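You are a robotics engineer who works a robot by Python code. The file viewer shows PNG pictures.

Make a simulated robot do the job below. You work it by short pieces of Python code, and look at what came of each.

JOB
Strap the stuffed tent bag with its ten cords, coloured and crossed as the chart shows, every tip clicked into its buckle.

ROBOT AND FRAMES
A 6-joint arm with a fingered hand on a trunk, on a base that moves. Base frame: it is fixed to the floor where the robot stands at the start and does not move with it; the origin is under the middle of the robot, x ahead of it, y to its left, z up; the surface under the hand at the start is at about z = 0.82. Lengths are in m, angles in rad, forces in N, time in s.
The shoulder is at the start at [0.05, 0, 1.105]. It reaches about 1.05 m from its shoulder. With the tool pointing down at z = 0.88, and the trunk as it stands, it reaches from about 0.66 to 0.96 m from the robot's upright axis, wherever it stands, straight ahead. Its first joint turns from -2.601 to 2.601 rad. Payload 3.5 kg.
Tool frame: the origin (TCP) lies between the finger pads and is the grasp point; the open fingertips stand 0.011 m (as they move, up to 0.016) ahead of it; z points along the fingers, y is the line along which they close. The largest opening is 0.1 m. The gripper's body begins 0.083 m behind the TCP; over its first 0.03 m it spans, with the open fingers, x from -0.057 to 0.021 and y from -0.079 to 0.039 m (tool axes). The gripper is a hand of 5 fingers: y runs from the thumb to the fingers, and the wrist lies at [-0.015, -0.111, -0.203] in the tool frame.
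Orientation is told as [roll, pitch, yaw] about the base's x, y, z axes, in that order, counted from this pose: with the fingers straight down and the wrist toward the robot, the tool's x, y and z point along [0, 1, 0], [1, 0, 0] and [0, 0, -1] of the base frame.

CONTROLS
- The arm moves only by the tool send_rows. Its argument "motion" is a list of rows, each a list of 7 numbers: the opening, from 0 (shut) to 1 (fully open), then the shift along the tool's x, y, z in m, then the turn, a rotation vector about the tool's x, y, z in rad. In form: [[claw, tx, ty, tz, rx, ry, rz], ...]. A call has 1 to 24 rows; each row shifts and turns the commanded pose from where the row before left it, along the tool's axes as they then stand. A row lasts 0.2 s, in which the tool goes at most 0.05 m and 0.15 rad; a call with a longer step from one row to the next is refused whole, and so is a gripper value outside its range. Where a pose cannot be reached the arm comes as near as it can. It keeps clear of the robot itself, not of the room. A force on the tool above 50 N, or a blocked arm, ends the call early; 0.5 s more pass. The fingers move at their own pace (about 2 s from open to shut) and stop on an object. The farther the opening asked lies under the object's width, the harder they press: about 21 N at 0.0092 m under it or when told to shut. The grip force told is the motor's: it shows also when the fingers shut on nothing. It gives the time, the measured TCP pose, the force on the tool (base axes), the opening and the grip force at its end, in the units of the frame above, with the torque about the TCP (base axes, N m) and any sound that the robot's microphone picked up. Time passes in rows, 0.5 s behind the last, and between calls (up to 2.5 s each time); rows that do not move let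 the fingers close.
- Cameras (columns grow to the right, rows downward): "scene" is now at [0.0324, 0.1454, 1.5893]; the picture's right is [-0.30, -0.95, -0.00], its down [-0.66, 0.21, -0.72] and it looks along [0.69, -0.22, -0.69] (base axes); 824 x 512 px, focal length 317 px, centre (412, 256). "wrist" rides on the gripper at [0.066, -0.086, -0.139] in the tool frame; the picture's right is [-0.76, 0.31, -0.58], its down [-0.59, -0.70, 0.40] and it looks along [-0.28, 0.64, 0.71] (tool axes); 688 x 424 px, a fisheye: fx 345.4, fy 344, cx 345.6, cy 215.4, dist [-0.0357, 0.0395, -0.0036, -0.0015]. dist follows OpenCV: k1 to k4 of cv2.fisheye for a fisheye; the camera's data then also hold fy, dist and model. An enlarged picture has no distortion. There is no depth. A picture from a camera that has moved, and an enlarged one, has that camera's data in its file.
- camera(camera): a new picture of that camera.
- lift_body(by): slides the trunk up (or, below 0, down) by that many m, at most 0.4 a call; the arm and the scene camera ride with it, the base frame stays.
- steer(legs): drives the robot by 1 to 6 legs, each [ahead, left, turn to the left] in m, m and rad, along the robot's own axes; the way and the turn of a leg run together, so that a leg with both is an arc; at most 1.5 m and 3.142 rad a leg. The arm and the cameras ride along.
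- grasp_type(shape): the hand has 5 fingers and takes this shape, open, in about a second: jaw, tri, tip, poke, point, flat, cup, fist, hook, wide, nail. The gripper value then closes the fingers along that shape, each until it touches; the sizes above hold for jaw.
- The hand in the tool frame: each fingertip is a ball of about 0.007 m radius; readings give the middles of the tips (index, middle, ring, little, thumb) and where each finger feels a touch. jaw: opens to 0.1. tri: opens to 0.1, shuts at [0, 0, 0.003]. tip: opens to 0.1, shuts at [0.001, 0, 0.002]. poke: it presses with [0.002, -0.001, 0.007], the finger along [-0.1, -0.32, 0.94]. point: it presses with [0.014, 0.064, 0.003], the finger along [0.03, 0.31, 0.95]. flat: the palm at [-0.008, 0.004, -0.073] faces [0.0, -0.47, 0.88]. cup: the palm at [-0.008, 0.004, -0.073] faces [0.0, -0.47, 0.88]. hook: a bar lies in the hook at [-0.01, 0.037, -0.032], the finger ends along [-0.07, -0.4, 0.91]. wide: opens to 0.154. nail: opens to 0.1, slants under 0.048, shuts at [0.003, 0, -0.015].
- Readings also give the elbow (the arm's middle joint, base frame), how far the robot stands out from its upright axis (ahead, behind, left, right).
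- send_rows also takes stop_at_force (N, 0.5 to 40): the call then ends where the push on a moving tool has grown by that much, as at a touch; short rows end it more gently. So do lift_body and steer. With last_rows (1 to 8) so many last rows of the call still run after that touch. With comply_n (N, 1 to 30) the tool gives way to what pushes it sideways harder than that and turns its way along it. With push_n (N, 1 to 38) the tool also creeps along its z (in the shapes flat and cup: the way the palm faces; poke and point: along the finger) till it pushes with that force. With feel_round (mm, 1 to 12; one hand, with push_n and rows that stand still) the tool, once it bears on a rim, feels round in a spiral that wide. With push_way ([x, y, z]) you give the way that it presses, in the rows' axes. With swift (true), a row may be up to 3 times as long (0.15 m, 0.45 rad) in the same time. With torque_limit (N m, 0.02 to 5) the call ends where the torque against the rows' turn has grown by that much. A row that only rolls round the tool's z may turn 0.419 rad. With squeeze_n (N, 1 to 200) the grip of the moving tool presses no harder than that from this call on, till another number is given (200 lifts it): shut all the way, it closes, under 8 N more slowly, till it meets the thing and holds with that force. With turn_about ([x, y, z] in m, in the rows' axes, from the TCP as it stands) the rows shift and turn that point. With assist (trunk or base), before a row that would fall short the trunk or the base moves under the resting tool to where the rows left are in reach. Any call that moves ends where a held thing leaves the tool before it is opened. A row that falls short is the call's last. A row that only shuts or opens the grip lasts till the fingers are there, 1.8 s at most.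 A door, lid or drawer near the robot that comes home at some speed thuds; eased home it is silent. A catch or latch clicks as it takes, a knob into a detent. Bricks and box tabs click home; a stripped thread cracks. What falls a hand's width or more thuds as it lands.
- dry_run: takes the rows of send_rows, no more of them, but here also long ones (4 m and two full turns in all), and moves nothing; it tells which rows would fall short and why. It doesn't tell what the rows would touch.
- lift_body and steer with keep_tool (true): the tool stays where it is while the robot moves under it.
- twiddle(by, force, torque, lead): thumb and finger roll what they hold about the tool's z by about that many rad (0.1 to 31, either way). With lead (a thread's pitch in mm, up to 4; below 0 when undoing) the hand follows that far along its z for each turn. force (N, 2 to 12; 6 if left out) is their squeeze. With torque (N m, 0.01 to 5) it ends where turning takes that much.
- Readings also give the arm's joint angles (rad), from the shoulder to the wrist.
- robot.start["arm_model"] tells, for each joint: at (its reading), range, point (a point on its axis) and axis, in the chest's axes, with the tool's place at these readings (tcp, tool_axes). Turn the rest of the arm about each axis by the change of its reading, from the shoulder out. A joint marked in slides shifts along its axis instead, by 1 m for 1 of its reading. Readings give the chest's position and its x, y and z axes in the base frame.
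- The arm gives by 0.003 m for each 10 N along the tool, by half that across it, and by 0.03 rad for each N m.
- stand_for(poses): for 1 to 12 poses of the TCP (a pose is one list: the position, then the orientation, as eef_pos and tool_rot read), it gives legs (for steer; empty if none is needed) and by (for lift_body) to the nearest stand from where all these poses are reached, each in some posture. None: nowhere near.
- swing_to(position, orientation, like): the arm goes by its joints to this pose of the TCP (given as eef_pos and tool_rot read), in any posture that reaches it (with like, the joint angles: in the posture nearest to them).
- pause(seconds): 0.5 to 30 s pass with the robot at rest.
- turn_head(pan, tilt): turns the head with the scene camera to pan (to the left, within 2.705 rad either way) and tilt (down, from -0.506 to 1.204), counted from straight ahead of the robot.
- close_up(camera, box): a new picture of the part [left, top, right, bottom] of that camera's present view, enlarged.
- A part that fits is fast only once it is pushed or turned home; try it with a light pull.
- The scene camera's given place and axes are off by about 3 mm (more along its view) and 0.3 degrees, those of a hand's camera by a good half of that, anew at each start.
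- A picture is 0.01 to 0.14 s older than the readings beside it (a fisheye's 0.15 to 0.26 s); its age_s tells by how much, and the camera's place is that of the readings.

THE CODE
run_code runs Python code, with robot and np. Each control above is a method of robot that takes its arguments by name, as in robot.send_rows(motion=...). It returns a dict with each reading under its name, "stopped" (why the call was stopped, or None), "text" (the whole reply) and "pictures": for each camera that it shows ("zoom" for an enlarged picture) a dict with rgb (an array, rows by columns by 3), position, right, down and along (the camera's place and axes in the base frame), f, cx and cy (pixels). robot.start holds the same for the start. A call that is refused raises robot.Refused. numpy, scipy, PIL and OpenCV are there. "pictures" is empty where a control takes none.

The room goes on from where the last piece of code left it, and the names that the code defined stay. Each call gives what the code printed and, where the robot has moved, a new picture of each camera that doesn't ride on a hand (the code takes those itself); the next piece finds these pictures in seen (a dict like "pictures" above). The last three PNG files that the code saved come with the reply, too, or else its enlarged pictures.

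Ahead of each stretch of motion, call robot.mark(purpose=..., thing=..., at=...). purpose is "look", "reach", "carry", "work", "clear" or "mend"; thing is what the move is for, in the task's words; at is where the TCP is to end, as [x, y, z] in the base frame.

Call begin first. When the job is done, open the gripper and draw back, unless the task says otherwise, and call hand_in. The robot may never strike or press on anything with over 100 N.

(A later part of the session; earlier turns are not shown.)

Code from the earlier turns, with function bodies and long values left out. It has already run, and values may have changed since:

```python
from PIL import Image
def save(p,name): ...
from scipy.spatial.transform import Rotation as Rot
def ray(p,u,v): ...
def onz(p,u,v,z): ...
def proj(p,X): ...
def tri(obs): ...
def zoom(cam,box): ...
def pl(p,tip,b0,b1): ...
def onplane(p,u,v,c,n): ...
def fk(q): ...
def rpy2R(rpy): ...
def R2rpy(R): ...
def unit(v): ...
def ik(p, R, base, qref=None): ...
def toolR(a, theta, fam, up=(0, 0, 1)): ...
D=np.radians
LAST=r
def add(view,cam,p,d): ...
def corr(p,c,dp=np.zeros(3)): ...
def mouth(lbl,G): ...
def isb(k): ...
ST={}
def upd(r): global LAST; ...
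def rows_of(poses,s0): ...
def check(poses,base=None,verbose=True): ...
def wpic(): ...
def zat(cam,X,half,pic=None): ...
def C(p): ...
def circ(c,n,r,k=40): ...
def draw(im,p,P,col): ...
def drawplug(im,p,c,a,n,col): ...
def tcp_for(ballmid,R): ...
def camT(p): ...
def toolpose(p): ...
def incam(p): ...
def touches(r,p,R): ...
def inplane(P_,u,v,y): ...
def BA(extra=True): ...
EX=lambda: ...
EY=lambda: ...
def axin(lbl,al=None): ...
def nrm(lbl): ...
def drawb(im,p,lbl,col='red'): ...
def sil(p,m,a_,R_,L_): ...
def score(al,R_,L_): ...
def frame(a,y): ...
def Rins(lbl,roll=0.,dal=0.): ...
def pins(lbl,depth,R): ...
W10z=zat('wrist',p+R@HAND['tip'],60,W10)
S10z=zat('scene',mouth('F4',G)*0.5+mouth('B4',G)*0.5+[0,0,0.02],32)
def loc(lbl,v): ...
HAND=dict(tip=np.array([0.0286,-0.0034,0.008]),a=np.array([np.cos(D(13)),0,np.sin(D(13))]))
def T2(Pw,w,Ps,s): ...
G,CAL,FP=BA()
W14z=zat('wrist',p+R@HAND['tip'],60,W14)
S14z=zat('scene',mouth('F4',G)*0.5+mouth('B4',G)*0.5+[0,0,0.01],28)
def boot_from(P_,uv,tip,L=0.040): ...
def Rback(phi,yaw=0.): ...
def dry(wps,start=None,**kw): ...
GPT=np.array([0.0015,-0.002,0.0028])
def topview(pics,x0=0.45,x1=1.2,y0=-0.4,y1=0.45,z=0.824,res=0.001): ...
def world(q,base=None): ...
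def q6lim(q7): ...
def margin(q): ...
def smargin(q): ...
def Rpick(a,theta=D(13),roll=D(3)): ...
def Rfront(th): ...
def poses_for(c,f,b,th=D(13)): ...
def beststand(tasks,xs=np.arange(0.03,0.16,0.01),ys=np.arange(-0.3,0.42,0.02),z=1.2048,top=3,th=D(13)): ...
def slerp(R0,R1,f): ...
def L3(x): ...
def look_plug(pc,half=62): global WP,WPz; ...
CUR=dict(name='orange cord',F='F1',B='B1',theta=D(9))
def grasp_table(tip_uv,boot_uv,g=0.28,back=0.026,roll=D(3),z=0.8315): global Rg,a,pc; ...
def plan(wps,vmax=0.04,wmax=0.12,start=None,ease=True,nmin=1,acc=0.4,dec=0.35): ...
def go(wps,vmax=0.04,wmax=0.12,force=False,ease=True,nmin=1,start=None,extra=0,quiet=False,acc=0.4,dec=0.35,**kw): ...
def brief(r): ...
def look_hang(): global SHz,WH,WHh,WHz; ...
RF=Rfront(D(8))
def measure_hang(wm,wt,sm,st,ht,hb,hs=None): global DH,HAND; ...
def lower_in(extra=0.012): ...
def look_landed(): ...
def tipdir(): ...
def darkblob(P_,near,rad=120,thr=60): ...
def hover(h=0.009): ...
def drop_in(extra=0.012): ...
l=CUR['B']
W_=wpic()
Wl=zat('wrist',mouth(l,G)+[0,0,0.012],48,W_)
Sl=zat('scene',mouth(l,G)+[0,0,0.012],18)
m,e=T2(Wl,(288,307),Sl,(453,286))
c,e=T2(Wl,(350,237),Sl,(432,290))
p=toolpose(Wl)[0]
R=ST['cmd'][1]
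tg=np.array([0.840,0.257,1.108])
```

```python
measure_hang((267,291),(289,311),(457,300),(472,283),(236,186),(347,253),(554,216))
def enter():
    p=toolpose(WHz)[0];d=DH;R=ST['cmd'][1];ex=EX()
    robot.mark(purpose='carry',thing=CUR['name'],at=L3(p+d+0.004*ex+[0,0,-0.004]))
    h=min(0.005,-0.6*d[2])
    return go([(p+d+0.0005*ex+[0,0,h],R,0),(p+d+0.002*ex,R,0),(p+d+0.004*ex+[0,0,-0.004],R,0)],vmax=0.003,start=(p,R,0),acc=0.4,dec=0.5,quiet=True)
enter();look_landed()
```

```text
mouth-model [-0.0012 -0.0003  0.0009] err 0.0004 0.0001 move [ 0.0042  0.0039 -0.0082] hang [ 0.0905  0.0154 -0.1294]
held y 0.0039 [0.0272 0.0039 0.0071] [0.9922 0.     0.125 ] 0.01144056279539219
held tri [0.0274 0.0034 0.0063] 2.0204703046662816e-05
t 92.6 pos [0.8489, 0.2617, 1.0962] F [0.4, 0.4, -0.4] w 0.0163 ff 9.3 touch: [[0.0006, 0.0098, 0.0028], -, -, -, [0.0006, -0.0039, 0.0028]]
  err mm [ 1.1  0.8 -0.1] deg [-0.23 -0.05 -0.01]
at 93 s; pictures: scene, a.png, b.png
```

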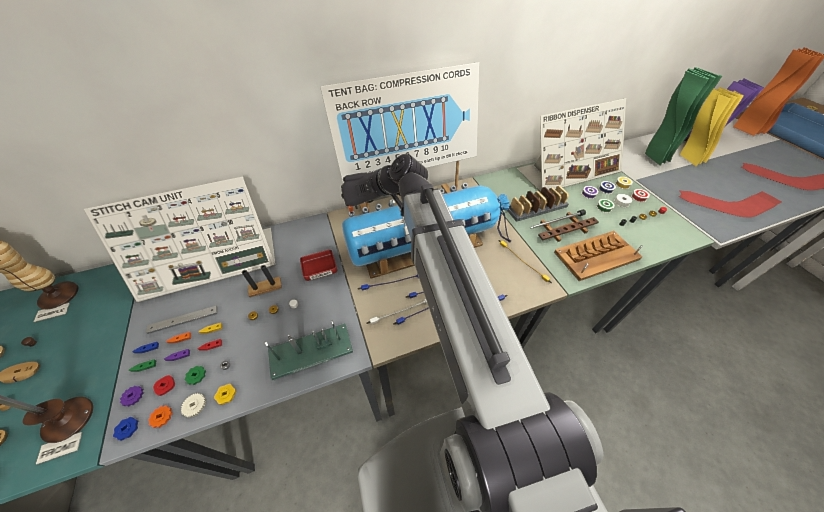

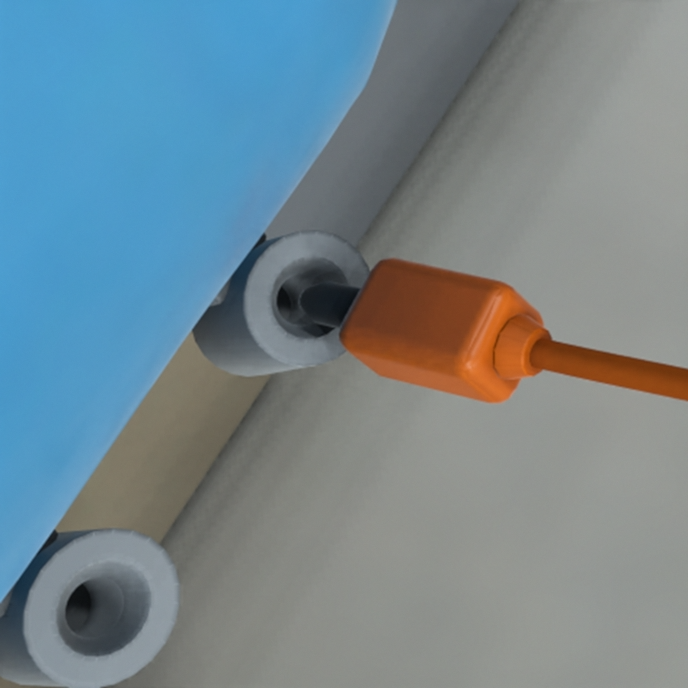

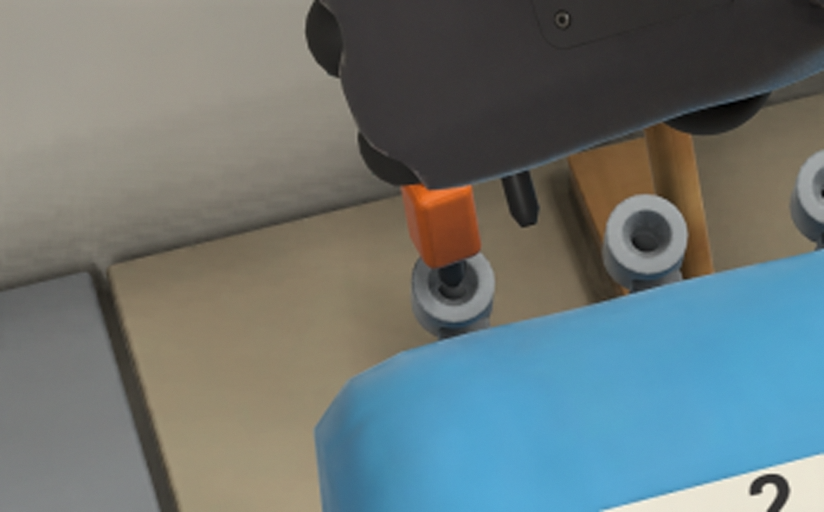

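```python
def look_front():
    global WFz,SFz,WF
    l=CUR['F'];WF=wpic();p,R=toolpose(WF)
    WFz=zat('wrist',p+R@HAND['tip'],55,WF);save(WFz,'a.png')
    SFz=zat('scene',mouth(l,G)*0.5+mouth(CUR['B'],G)*0.5+[0,0,0.012],26);save(SFz,'b.png')
    print('model mouth px',proj(C(WFz),mouth(l,G)),proj(C(SFz),mouth(l,G)),'tip px',proj(C(WFz),p+R@HAND['tip']),proj(C(SFz),p+R@HAND['tip']))
def to_front(th=None):
    global RF
    l=CUR['F'];p0,R0,_=ST['cmd']
    th=np.arcsin(HAND['a'][2]) if th is None else th
    RF=Rfront(th);pre=pins(l,-0.007,RF)+0.0015*nrm(l)
    robot.mark(purpose='carry',thing=CUR['name'],at=L3(pre))
    go([(p0+[0,0,-0.014],R0,0)],vmax=0.005,start=ST['cmd'],quiet=True,acc=0.5,dec=1)
    W_=wpic();save(zat('wrist',mouth(CUR['B'],G)+[0,0,0.012],48,W_),'c.png')
    r=go([(pre-0.028*axin(l)+[0,0,0.01],RF,0),(pre,RF,0)],vmax=0.014,start=ST['cmd'],quiet=True)
    look_front()
to_front(D(8))
```

```text
t 93.7 pos [0.8473, 0.2604, 1.0843] F [0.4, 0.0, 0.1] w 0.0163 ff 9.2 touch: [[0.0012, 0.0101, 0.003], -, -, -, [0.0006, -0.004, 0.0024]]
  err mm [-0.5 -0.5  2. ] deg [-0.28 -0.06 -0.06]
t 95.8 pos [0.7962, 0.2616, 1.0023] F [-0.3, 0.2, 1.0] w 0.0163 ff 10.1 touch: [[0.001, 0.0097, 0.0037], -, -, -, [0.001, -0.0038, 0.0034]]
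  err mm [ 0.6 -1.4  0. ] deg [-0.28 -0.06 -0.06]
model mouth px [[261.9607 318.206 ]] [[504.0059 444.6836]] tip px [[345.4738 345.9517]] [[498.43   424.0854]]
at 96 s; pictures: scene, c.png, a.png, b.png
```

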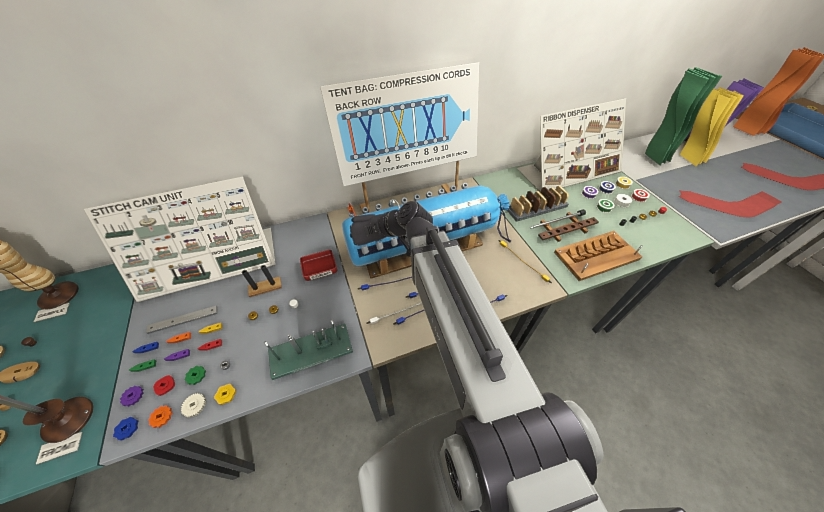

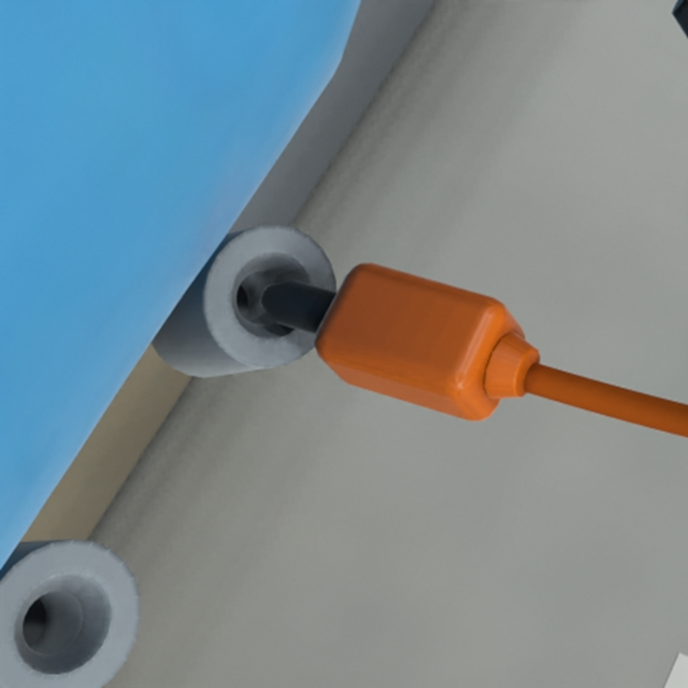

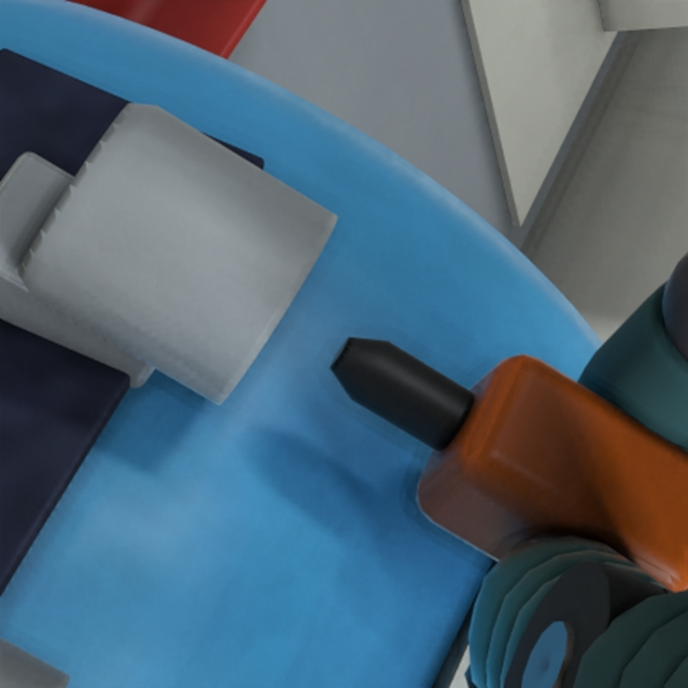

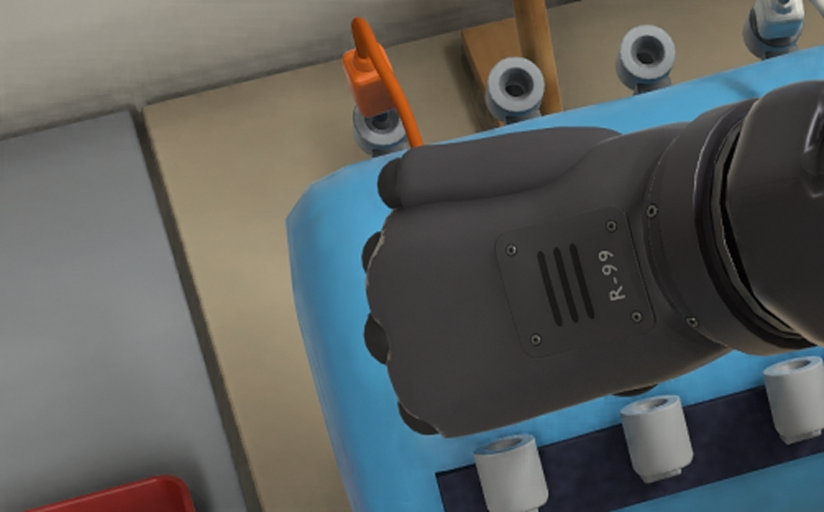

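```python
def angw(P_,u1,u2):
    d1=ray(C(P_),*u1)[1];d2=ray(C(P_),*u2)[1];return np.arccos(d1@d2),unit(d1+d2)
w_,d_=angw(W14z,(346,183),(245,362));m14,_=T2(W14z,(295,272),S14z,(511,416));print('diam',np.linalg.norm(m14-C(W14z)['position'])*2*np.sin(w_/2))
w_,d_=angw(W10z,(314,193),(224,371));m10,_=T2(W10z,(270,281),S10z,(497,416));print('diam',np.linalg.norm(m10-C(W10z)['position'])*2*np.sin(w_/2))
w_,d_=angw(WFz,(336,216),(220,403));print('diam by model',np.linalg.norm(mouth('F1',G)-C(WFz)['position'])*2*np.sin(w_/2))
p,R=toolpose(WFz);o=C(WFz)['position']
m=o+d_*((mouth('F1',G)-o)@d_);t=p+R@inplane(WFz,340,354,0.0034);print(m-mouth('F1',G),loc('F1',t-m)*1000,loc('F1',d_))
```

```text
diam 0.018517468429129866
diam 0.018513867738636513
diam by model 0.01865190719292901
[-0.0003  0.0012  0.0011] [-6.4117 -1.4005  1.1461] [-0.0578  0.5026 -0.8626]
at 96 s; pictures: none, as the robot has not moved
```

```python
def measure_front(e1,e2,tip_uv,y=None):
    l=CUR['F'];p,R=toolpose(WFz);o=C(WFz)['position'];w_,d_=angw(WFz,e1,e2)
    m1=o+d_*((mouth(l,G)-o)@d_);m2=o+d_*0.01852/(2*np.sin(w_/2));m=0.35*m1+0.65*m2
    if y is None: tc=LAST.get('touch');y=0.5*(tc[0][1]+tc[4][1])+0.0004
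    tt=inplane(WFz,*tip_uv,y);off=loc(l,p+R@tt-m);print('in hand',tt,'depth diff mm',round(1000*(m2-m1)@d_,1),'tip-mouth mm',off*1000);return off
def press_and_pull(l,wps,start,vmax=0.0025):
    a_=axin(l);R=wps[-1][1]
    r=go(wps,vmax=vmax,wmax=0.06,start=start,ease=False,stop_at_force=22,quiet=True)
    f=loc(l,np.array(r['ft_force']));print('  force (axis,y,n)',f.round(1))
    if r['stopped']: ST['cmd']=(ST['p']-a_*f[0]*0.00025,R,0)
    if 'snap' not in r['text'] and 'click' not in r['text']: print('NO CLICK');return False
    return pull(l,f)
def pull(l,f):
    a_=axin(l);R=ST['cmd'][1];back=-f[0]/(2200 if l[0]=='F' else 1650)+0.0022;tg=ST['cmd'][0]-back*a_
    robot.mark(purpose='work',thing=CUR['name']+' tip, light pull',at=L3(tg))
    r=go([(tg,R,0)],vmax=0.005,start=ST['cmd'],ease=False,extra=2,quiet=True);print('  pull',loc(l,np.array(r['mean force'])).round(1))
    return True
def insert_front(off,over=0.009):
    l=CUR['F'];a_=axin(l);p=toolpose(WFz)[0];R=ST['cmd'][1]
    p1=p-off[1]*EY()-off[2]*nrm(l)+a_*max(-off[0]-0.003,0);p2=p-off[1]*EY()-off[2]*nrm(l)+a_*(-off[0]+0.012+over)
    robot.mark(purpose='work',thing=CUR['name']+' tip into front buckle '+l[1:],at=L3(p2-over*a_))
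    ok=press_and_pull(l,[(p1,R,0),(p2,R,0)],(p,R,0))
    W_=wpic();p,R=toolpose(W_);save(zat('wrist',p+R@np.array([0.015,0,0.005]),60,W_),'a.png')
    global SBz;SBz=zat('scene',mouth(CUR['B'],G)+[0,0,0.02],18);save(SBz,'b.png');print('back mouth px',proj(C(SBz),mouth(CUR['B'],G)));return ok
off=measure_front((336,216),(220,403),(340,354));insert_front(off)
```

```text
in hand [0.0272 0.0034 0.0079] depth diff mm -1.3 tip-mouth mm [-6.4496 -1.0388  0.5261]
t 98.8 pos [0.7828, 0.2621, 0.984] F [9.5, 1.3, 14.5] w 0.0091 ff 21.0 touch: [[0.0013, 0.0098, 0.0031], -, -, -, [-0.0024, -0.0047, 0.001]] | heard: snap
  err mm [ 3.4 -1.3  3.6] deg [-0.09 -0.39 -0.24]
  force (axis,y,n) [-17.4   0.7   0.5]
t 100.2 pos [0.7857, 0.2624, 0.9874] F [-0.8, -0.4, -1.7] w 0.01 ff 17.8 mean force: [0.12, -0.36, -1.16] | touch: [[0.0012, 0.0104, 0.0032], -, -, -, [0.0009, -0.0034, 0.0038]]
  err mm [ 0.6 -1.4 -1.3] deg [-0.34 -0.06  0.05]
  pull [ 0.9 -0.4 -0.7]
back mouth px [[456.4645 308.1566]]
at 100 s; pictures: scene, a.png, b.png
```

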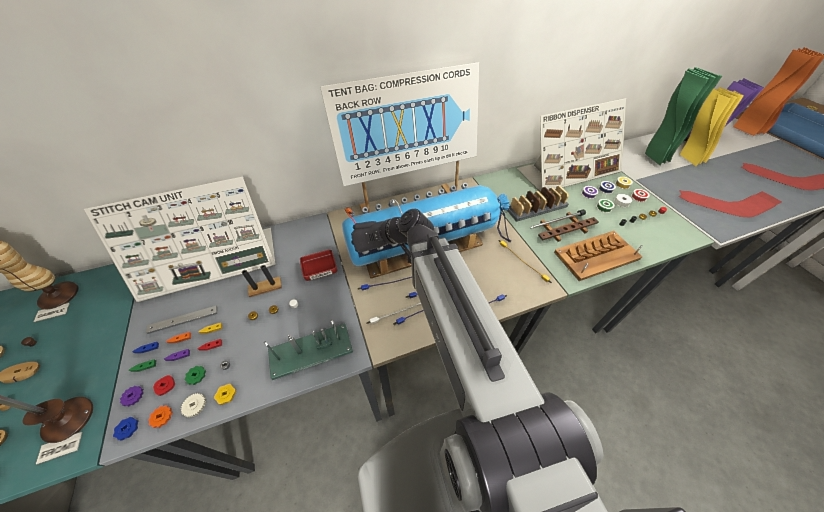

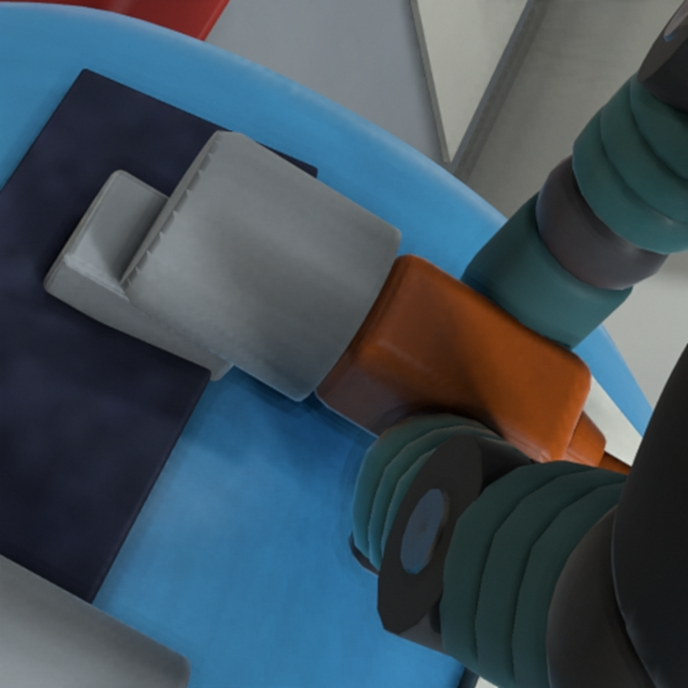

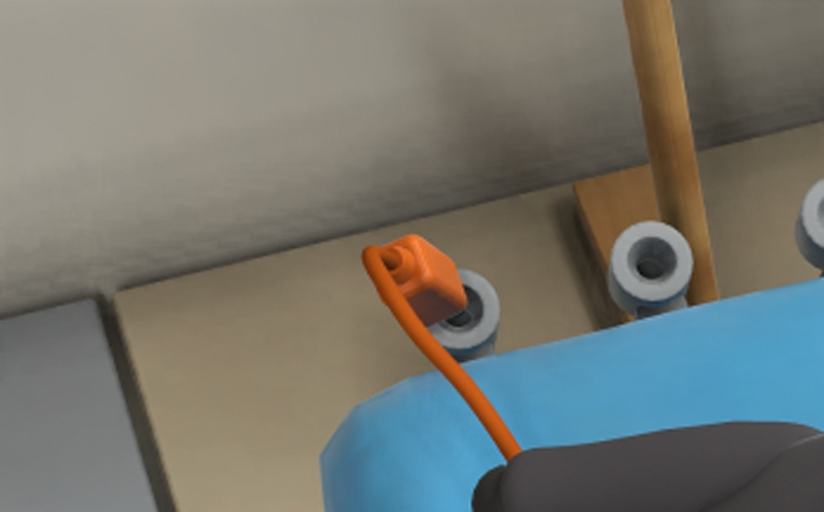

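```python
def look_back():
    global WBz,SBz,WB
    l=CUR['B'];WB=wpic();c=mouth(l,G)-0.015*axin(l)
    WBz=zat('wrist',c,55,WB);save(WBz,'a.png');SBz=zat('scene',c,18);save(SBz,'b.png')
    print('mouth px',proj(C(WBz),mouth(l,G)),proj(C(SBz),mouth(l,G)))
def release(l,g=0.30,relax=0.0):
    p0=ST['cmd'][0]+relax*axin(l);R=ST['cmd'][1]
    robot.mark(purpose='clear',thing=CUR['name']+' tip',at=L3(p0-0.03*R[:,2]))
    go([(p0,R,g)],start=(ST['cmd'][0],R,g),ease=False,quiet=True)
def to_back(dy=0.0,g=0.30,phi=D(12),h=0.05):
    l=CUR['B'];p0,R0,g0=ST['cmd'];RB=Rback(phi)
    gp=mouth(l,G)+np.array([-0.007,dy,0.024]);pre=gp-h*RB[:,2]
    robot.mark(purpose='reach',thing=CUR['name']+' back tip',at=L3(gp))
    mid=0.55*p0+0.45*pre;mid[0]-=0.02;mid[2]=1.078
    go([(p0-0.028*R0[:,2]+[0,0,0.008],R0,g0),(mid,slerp(R0,RB,0.55),g),(pre+[-0.012,0,0.022],RB,g),(pre,RB,g)],vmax=0.03,start=ST['cmd'],quiet=True)
    look_back()
release('F1');to_back(dy=0.008,g=0.32)
```

```text
t 101.9 pos [0.7859, 0.2627, 0.9878] F [0.4, 0.8, -0.2] w 0.0292 ff 0.0 mean force: [-0.28, -0.14, -0.29]
  err mm [ 0.8 -1.1 -0.9] deg [-0.34 -0.06 -0.06]
Traceback (most recent call last):
  File "code67", line 18, in <module>
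    release('F1');to_back(dy=0.008,g=0.32)
                  ~~~~~~~^^^^^^^^^^^^^^^^^
  File "code67", line 16, in to_back
    go([(p0-0.028*R0[:,2]+[0,0,0.008],R0,g0),(mid,slerp(R0,RB,0.55),g),(pre+[-0.012,0,0.022],RB,g),(pre,RB,g)],vmax=0.03,start=ST['cmd'],quiet=True)
    ~~^^^^^^^^^^^^^^^^^^^^^^^^^^^^^^^^^^^^^^^^^^^^^^^^^^^^^^^^^^^^^^^^^^^^^^^^^^^^^^^^^^^^^^^^^^^^^^^^^^^^^^^^^^^^^^^^^^^^^^^^^^^^^^^^^^^^^^^^^^^^^^
  File "code53", line 23, in go
    if check(poses,verbose=not quiet)<-0.002 and not force: raise RuntimeError('out of reach')
                                                            ^^^^^^^^^^^^^^^^^^^^^^^^^^^^^^^^^^
RuntimeError: out of reach
at 102 s; pictures: scene
```

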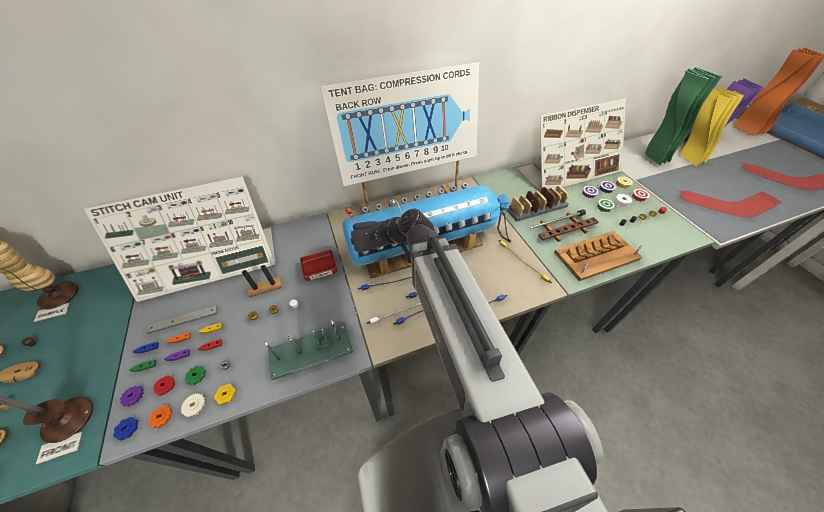

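```python
def to_back(dy=0.0,g=0.30,phi=D(12),h=0.05,run=True):
    l=CUR['B'];p0,R0,g0=ST['cmd'];RB=Rback(phi)
    gp=mouth(l,G)+np.array([-0.007,dy,0.024]);pre=gp-h*RB[:,2]
    mid=0.55*p0+0.45*pre;mid[0]-=0.02;mid[2]=1.075
    wps=[(p0-0.016*R0[:,2]+[0,0,0.016],slerp(R0,RB,0.12),g0),(mid,slerp(R0,RB,0.6),g),(pre+[-0.012,0,0.02],slerp(R0,RB,0.95),g),(pre,RB,g)]
    if check(plan(wps,vmax=0.03,start=ST['cmd'])[0])<0 or not run: print('not run');return
    robot.mark(purpose='reach',thing=CUR['name']+' back tip',at=L3(gp))
    go(wps,vmax=0.03,start=ST['cmd'],quiet=True)
    look_back()
to_back(dy=0.008,g=0.32)
```

```text
rows 10 margins [2.53  0.738 9.    0.012 1.941 0.218 0.697] max jump 0.14
t 104.5 pos [0.9185, 0.2842, 1.0435] F [0.6, 0.2, 0.7] w 0.0301 ff 0.0 
  err mm [ 1.5  0.8 -0.3] deg [-0.2  -0.39 -0.01]
mouth px [[354.0128 366.8616]] [[441.7746 258.8837]]
at 104 s; pictures: scene, a.png, b.png
```

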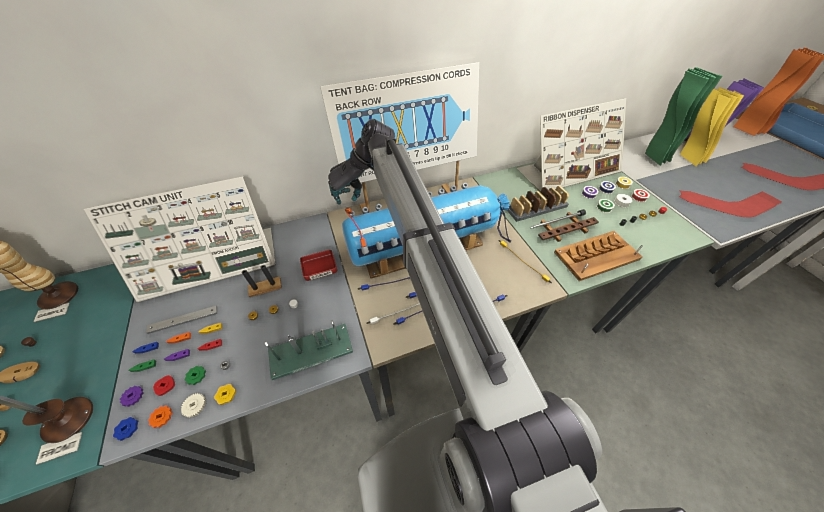

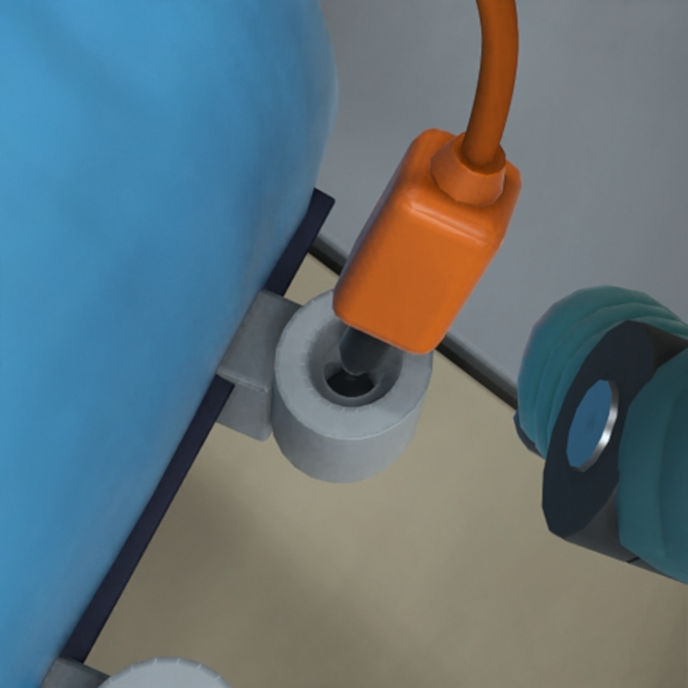

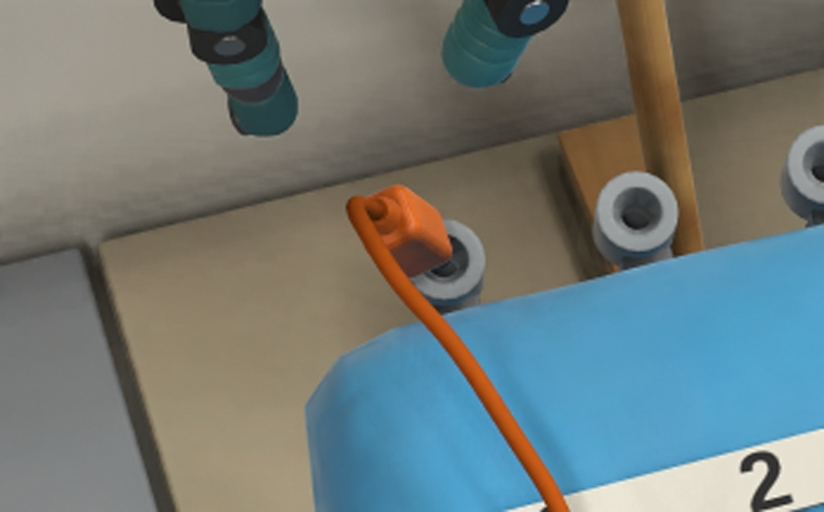

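```python
def rot_between(u,v):
    c=np.cross(u,v);s=np.linalg.norm(c);return Rot.from_rotvec(c/max(s,1e-9)*np.arctan2(s,u@v)).as_matrix()
def measure_back(wm,wb,sb,wt=None,sm=None):
    # everything anchored on the mouth as the wrist camera sees it
    global BP
    l=CUR['B'];p,R=toolpose(WBz);o,d=ray(C(WBz),*wm);m=o+d*((mouth(l,G)-o)@d)
    shift=np.zeros(2) if sm is None else np.array(sm)-proj(C(SBz),m)[0]
    b,e=T2(WBz,wb,SBz,np.array(sb)-shift)
    if wt is not None:
        o,d=ray(C(WBz),*wt);t=o+d*((m+0.003*axin(l)-o)@axin(l))/(d@axin(l))
    else: t=m+0.0035*axin(l)
    L=np.linalg.norm(t-b);aP=unit(t-b);t2=b+0.040*aP
    print('mouth-model',m-mouth(l,G),'len',round(L,4),'err',round(e[0],4),'pitch',np.degrees(np.arcsin(-aP[2])).round(1),'lat',np.degrees(np.arcsin(aP@EY())).round(1),'tip',loc(l,t-m)*1000,loc(l,t2-m)*1000)
    BP=dict(m=m,t=0.5*(t+t2),a=aP,p=p)
def grasp_back(phi0=D(17),g=0.27,roll=0.0,back=0.0275,run=True):
    l=CUR['B'];Q=rot_between(axin(l),BP['a']);Rf=Rot.from_rotvec(axin(l)*roll).as_matrix()@Rback(phi0);Rg=Q@Rf
    gp=BP['t']-back*BP['a'];tg=gp-Rg@GPT
    wps=[(tg-0.026*Rg[:,2],slerp(ST['cmd'][1],Rg,0.8),g),(tg,Rg,g)];s0=(BP['p'],ST['cmd'][1],ST['g'])
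    if check(plan(wps,vmax=0.016,start=s0)[0])<0 or not run: print('not run');return
    robot.mark(purpose='reach',thing=CUR['name']+' back tip',at=L3(tg))
    go(wps,vmax=0.016,wmax=0.1,start=s0,quiet=True)
    W_=wpic();save(zat('wrist',gp,55,W_),'c.png')
    r=upd(robot.send_rows(motion=[[0.0]+[0]*6]));ST['g']=0;ST['cmd']=(tg,Rg,0);brief(r)
    BP.update(Rf=Rf,back=back);look_back()
measure_back((353,355),(484,155),(378,209),wt=(354,367),sm=(443,258))
grasp_back()
```

```text
mouth-model [-0.0009  0.001  -0.    ] len 0.0409 err 0.0004 pitch 57.3 lat -20.1 tip [ 3.     -0.2654  0.4689] [2.1667 0.0434 0.5961]
rows 6 margins [2.452 0.781 9.    0.072 2.247 0.131 1.332] max jump 0.11
t 106.2 pos [0.925, 0.2853, 0.9967] F [-0.4, 0.0, -0.2] w 0.0255 ff 0.1 
  err mm [ 0.3 -3.2  2.2] deg [-0.3  -0.    0.06]
t 108.3 pos [0.9247, 0.2851, 0.9968] F [-1.1, -2.6, 1.2] w 0.0059 ff 20.8 mean force: [0.15, -0.65, 0.08] | touch: [[0.0011, 0.011, 0.0021], -, -, -, [-0.0003, -0.0044, 0.0031]]
mouth px [[347.6483 348.1307]] [[441.9486 258.6965]]
at 108 s; pictures: scene, c.png, a.png, b.png
```

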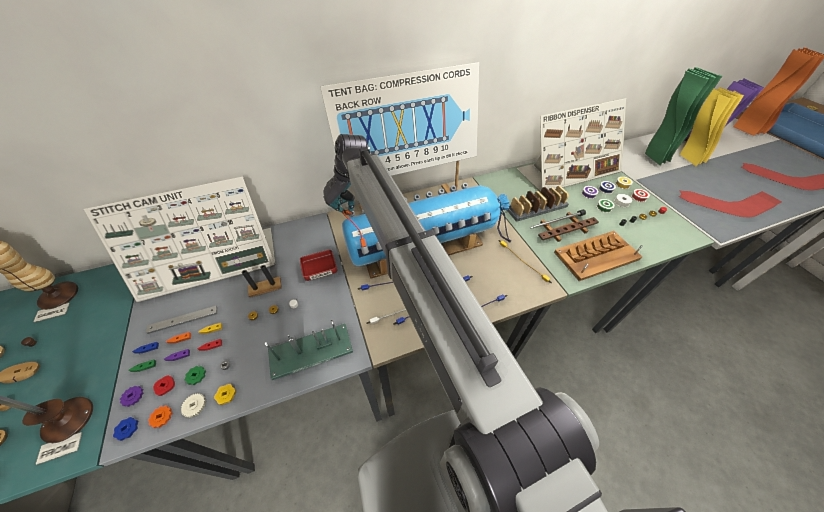

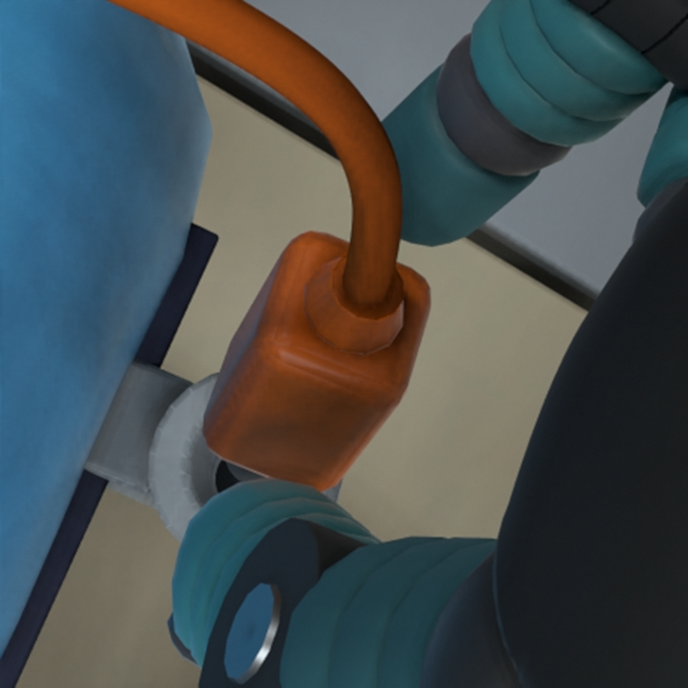

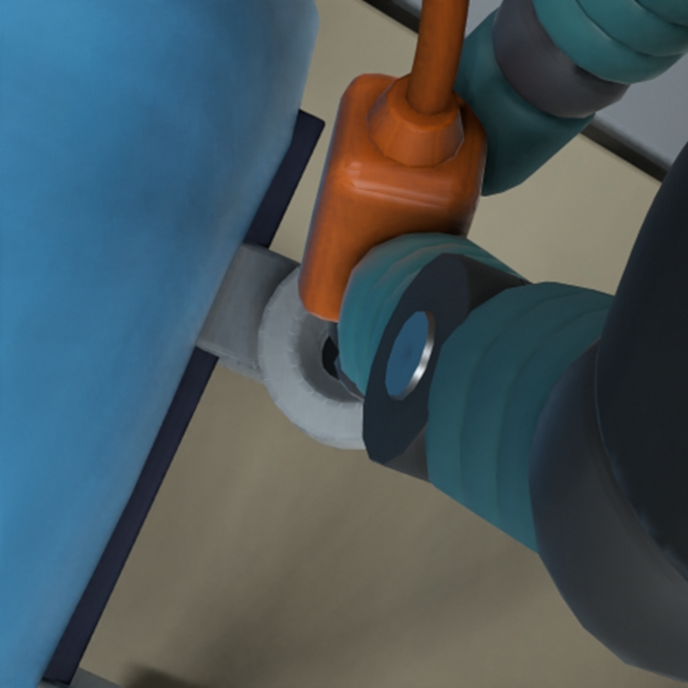

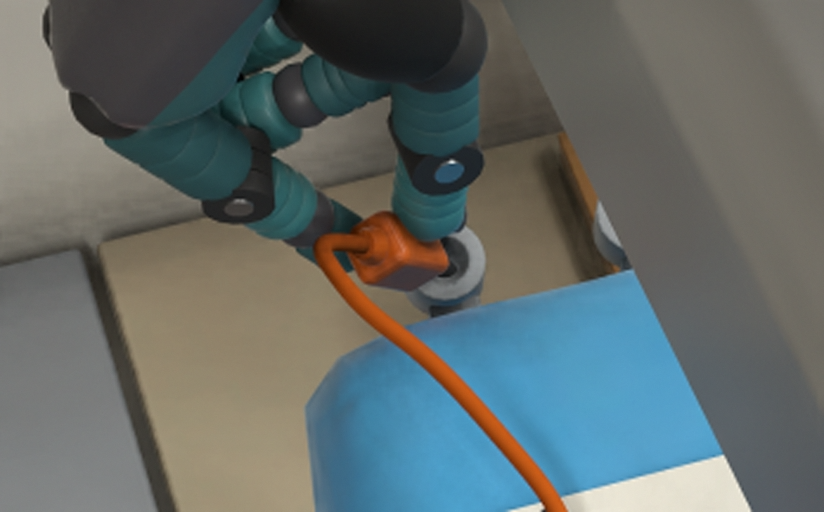

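```python
keep=dict(BP)
measure_back((344,352),(427,108),(366,241),sm=(443,258))
BP.update(Rf=keep['Rf'])
p,R=toolpose(WBz);print(p,ST['cmd'][0])
Fp=frame(BP['a'],R[:,1])
for k in (0,4): print('contact in plug frame (axis,y,n)',Fp.T@(p+R@np.array(LAST['touch'][k])-BP['t'])*1000)
for P_,nm in ((WBz,'a'),(SBz,'b')):
    im=Image.fromarray(P_['rgb']);n_=Rot.from_rotvec(BP['a']*D(0)).apply(Fp[:,2]);drawplug(im,C(P_),BP['t']-0.024*BP['a'],BP['a'],n_,'lime')
    for k in (0,4): draw(im,C(P_),circ(p+R@np.array(LAST['touch'][k]),P_['along'],0.0007),'yellow')
    im.save(nm+'.png')
print(Fp[:,2]@nrm('B1'))
```

```text
mouth-model [-0.0001 -0.0005 -0.0001] len 0.0424 err 0.0006 pitch 47.5 lat -26.0 tip [ 3.5  0.  -0. ] [1.3021 1.0737 0.0044]
[0.9253 0.2868 0.9952] [0.9247 0.2885 0.9945]
contact in plug frame (axis,y,n) [-29.025    9.1066   5.2999]
contact in plug frame (axis,y,n) [-26.0122  -6.0711   6.1243]
0.9995403641509585
at 108 s; pictures: a.png, b.png
```

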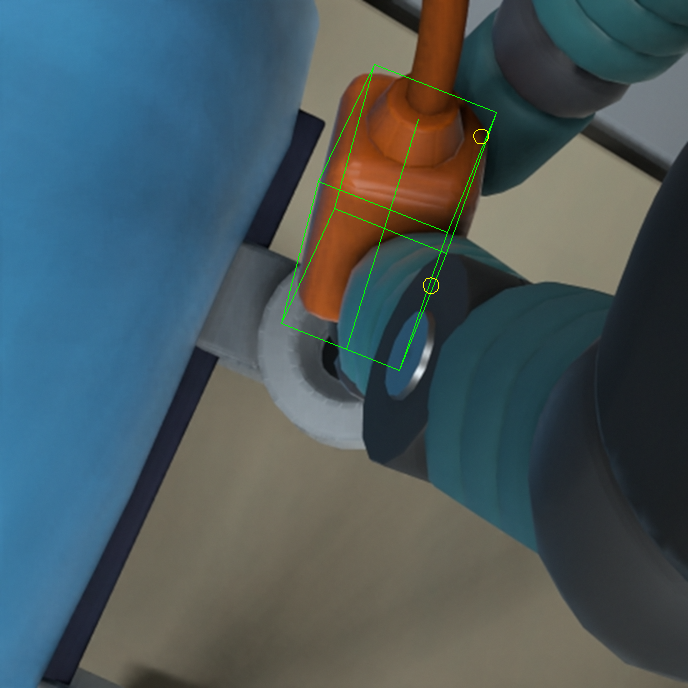

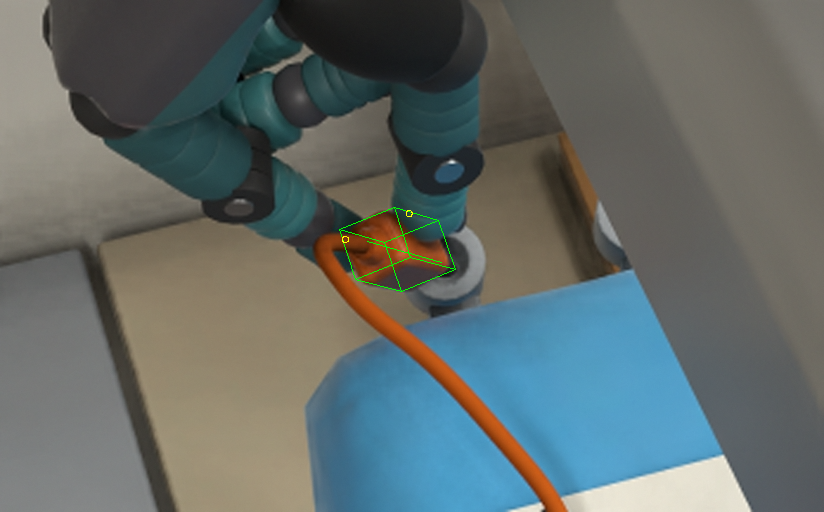

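```python
def align_back(depth=0.0045):
    l=CUR['B'];a_=axin(l);Q=rot_between(BP['a'],a_);p0,R0=BP['p'],ST['cmd'][1];t0=BP['t'];t1=BP['m']+depth*a_
    wps=[]
    for f in (0.33,0.66,1.0):
        Qf=slerp(np.eye(3),Q,f);wps.append((t0+(t1-t0)*f*f+Qf@(p0-t0),Qf@R0,0))
    return wps,(p0,R0,0)
wps,s0=align_back();check(plan(wps,start=s0)[0])
robot.mark(purpose='work',thing=CUR['name']+' tip into back buckle 1',at=L3(wps[-1][0]))
r=go(wps,vmax=0.004,wmax=0.08,start=s0,quiet=True);look_back()
```

```text
rows 6 margins [2.467 0.817 9.    0.048 2.131 0.148 1.198] max jump 0.1
t 110.4 pos [0.9264, 0.2721, 0.996] F [-0.6, -1.0, 2.6] w 0.0055 ff 21.1 touch: [[0.0008, 0.0098, 0.0019], -, -, -, [-0.0004, -0.004, 0.003]]
  err mm [ 0.3 -1.1  0.7] deg [-0.27 -0.13 -0.  ]
mouth px [[310.6746 421.568 ]] [[442.521  259.1263]]
at 110 s; pictures: scene, a.png, b.png
```

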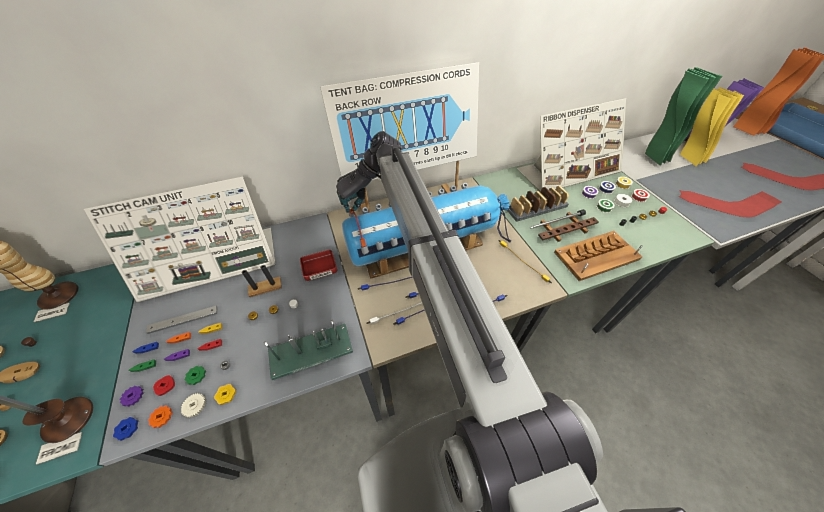

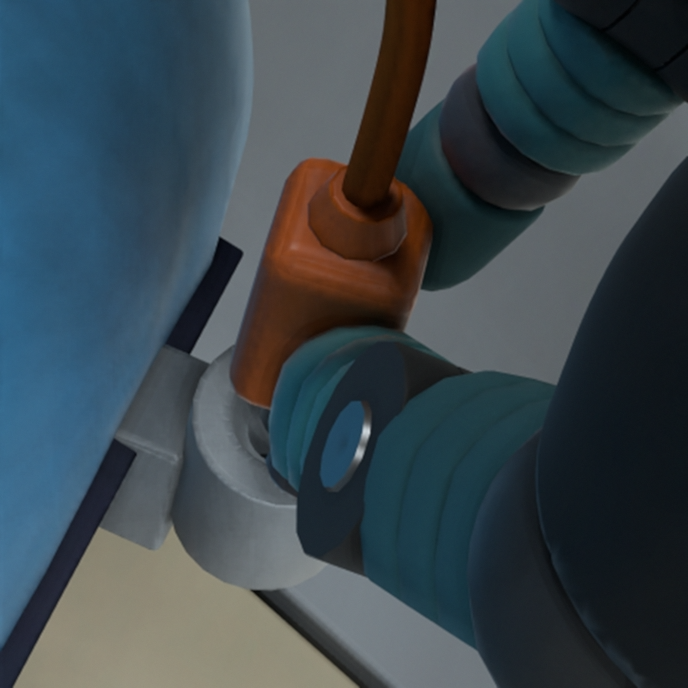

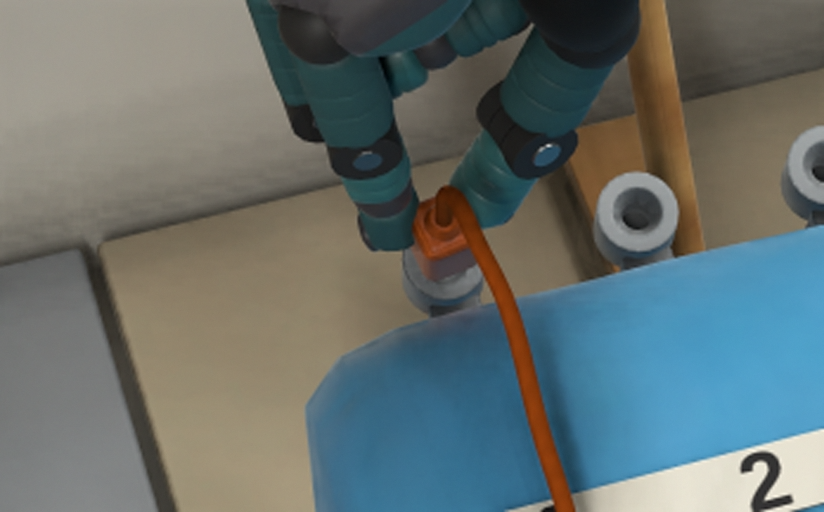

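```python
b,e=T2(WBz,(368,195),SBz,(443,215));ob=loc('B1',b-mouth('B1',G));print('boot',ob*1000,e[0])
def pull(l,f):
    a_=axin(l);R=ST['cmd'][1];back=-f[0]/(2200 if l[0]=='F' else 1650)+0.0038;tg=ST['cmd'][0]-back*a_
    robot.mark(purpose='work',thing=CUR['name']+' tip, light pull',at=L3(tg))
    r=go([(tg,R,0)],vmax=0.005,start=ST['cmd'],ease=False,extra=2,quiet=True);print('  pull',loc(l,np.array(r['mean force'])).round(1))
    return True
p0,R0,_=ST['cmd'];rem=-ob[0]-0.028
ok=press_and_pull('B1',[(p0+axin('B1')*(rem+0.008),R0,0)],ST['cmd']);look_back()
```

```text
boot [-37.4458  -0.0235  -0.2949] 0.0010672771095317235
t 112.1 pos [0.9335, 0.272, 0.9882] F [-6.4, -1.6, 13.9] w 0.0058 ff 21.0 touch: [[0.0017, 0.0096, 0.0015], -, -, -, [0.002, -0.0042, 0.0035]] | heard: snap
  err mm [-2.6 -1.9  7.2] deg [-0.05 -0.04  0.17]
  force (axis,y,n) [-15.1  -1.2   2.7]
t 113.3 pos [0.9308, 0.2718, 0.9903] F [3.6, -1.1, -0.1] w 0.0051 ff 21.0 mean force: [3.67, -0.91, 0.11] | touch: [[0.0007, 0.0104, 0.001], -, -, -, [0.001, -0.0045, 0.003]]
  err mm [ 2.1 -1.6 -1.3] deg [-0.39 -0.09 -0.11]
  pull [ 2.  -1.1  3. ]
mouth px [[310.7509 430.4782]] [[441.8727 258.8869]]
at 113 s; pictures: scene, a.png, b.png
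```

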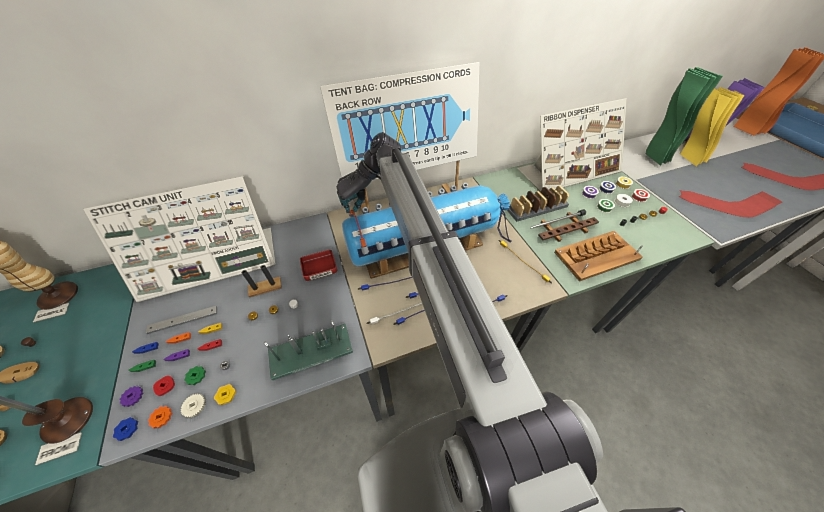

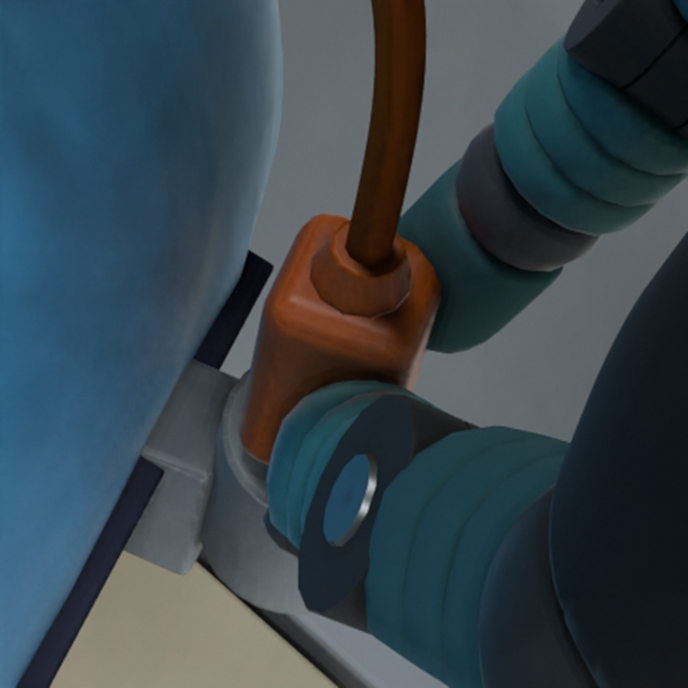

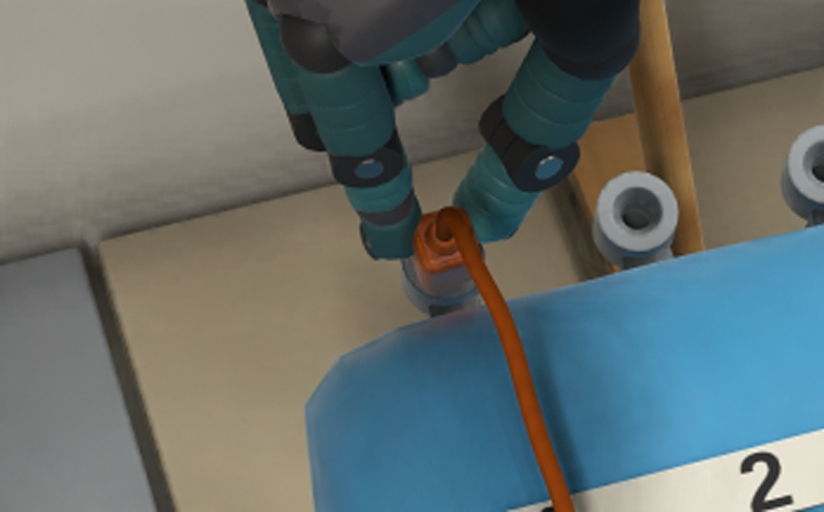

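```python
def leave_back(g=0.30,up=0.085):
    l=CUR['B'];release(l,g,relax=0.002);p0,R0,_=ST['cmd']
    go([(p0-0.03*R0[:,2],R0,g),(p0+[-0.035,0,up],Rback(D(20)),g)],vmax=0.028,start=ST['cmd'],quiet=True)
def verify():
    W_=wpic();ims=[]
    for l in (CUR['B'],CUR['F']):
        P_=zat('wrist',mouth(l,G)-0.008*axin(l),42,W_);im=Image.fromarray(P_['rgb']);drawplug(im,C(P_),mouth(l,G)-0.012*axin(l),axin(l),nrm(l),'lime');ims.append(np.array(im.resize((480,480))))
    Image.fromarray(np.hstack(ims)).save('c.png')
leave_back();verify()
robot.mark(purpose='reach',thing='blue cord',at=[0.662,0.148,0.83])
r=upd(robot.steer(legs=[[0.02,0.235,0]],keep_tool=True));brief(r);print(r['robot x, y, heading'],ST['base'],r['tool_rot'],R2rpy(ST['cmd'][1]),ST['cmd'][0])
```

```text
t 114.0 pos [0.9304, 0.273, 0.9916] F [-0.1, 0.5, -0.2] w 0.0098 ff 0.1 touch: [[0.0009, 0.0095, 0.0017], -, -, -, [0.0004, -0.0049, 0.0043]]
  err mm [ 0.6 -0.5  1.6] deg [-0.33 -0.14 -0.  ]
t 115.8 pos [0.8953, 0.2728, 1.0766] F [0.2, -0.8, -0.3] w 0.028 ff 0.1 
  err mm [ 0.5 -0.7  1.6] deg [-0.05 -0.17  0.05]
t 121.0 pos [0.8944, 0.2713, 1.0758] F [0.0, 0.3, 0.6] w 0.028 ff 0.0 
[0.136, 0.3939, -0.003] (0.1328, 0.3935, np.float64(9.999999966666667e-05), 1.2042) [-0.35, 0.001, 1.639] [-0.3491  0.      1.6361] [0.8948 0.2735 1.075 ]
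at 121 s; pictures: scene, c.png
```

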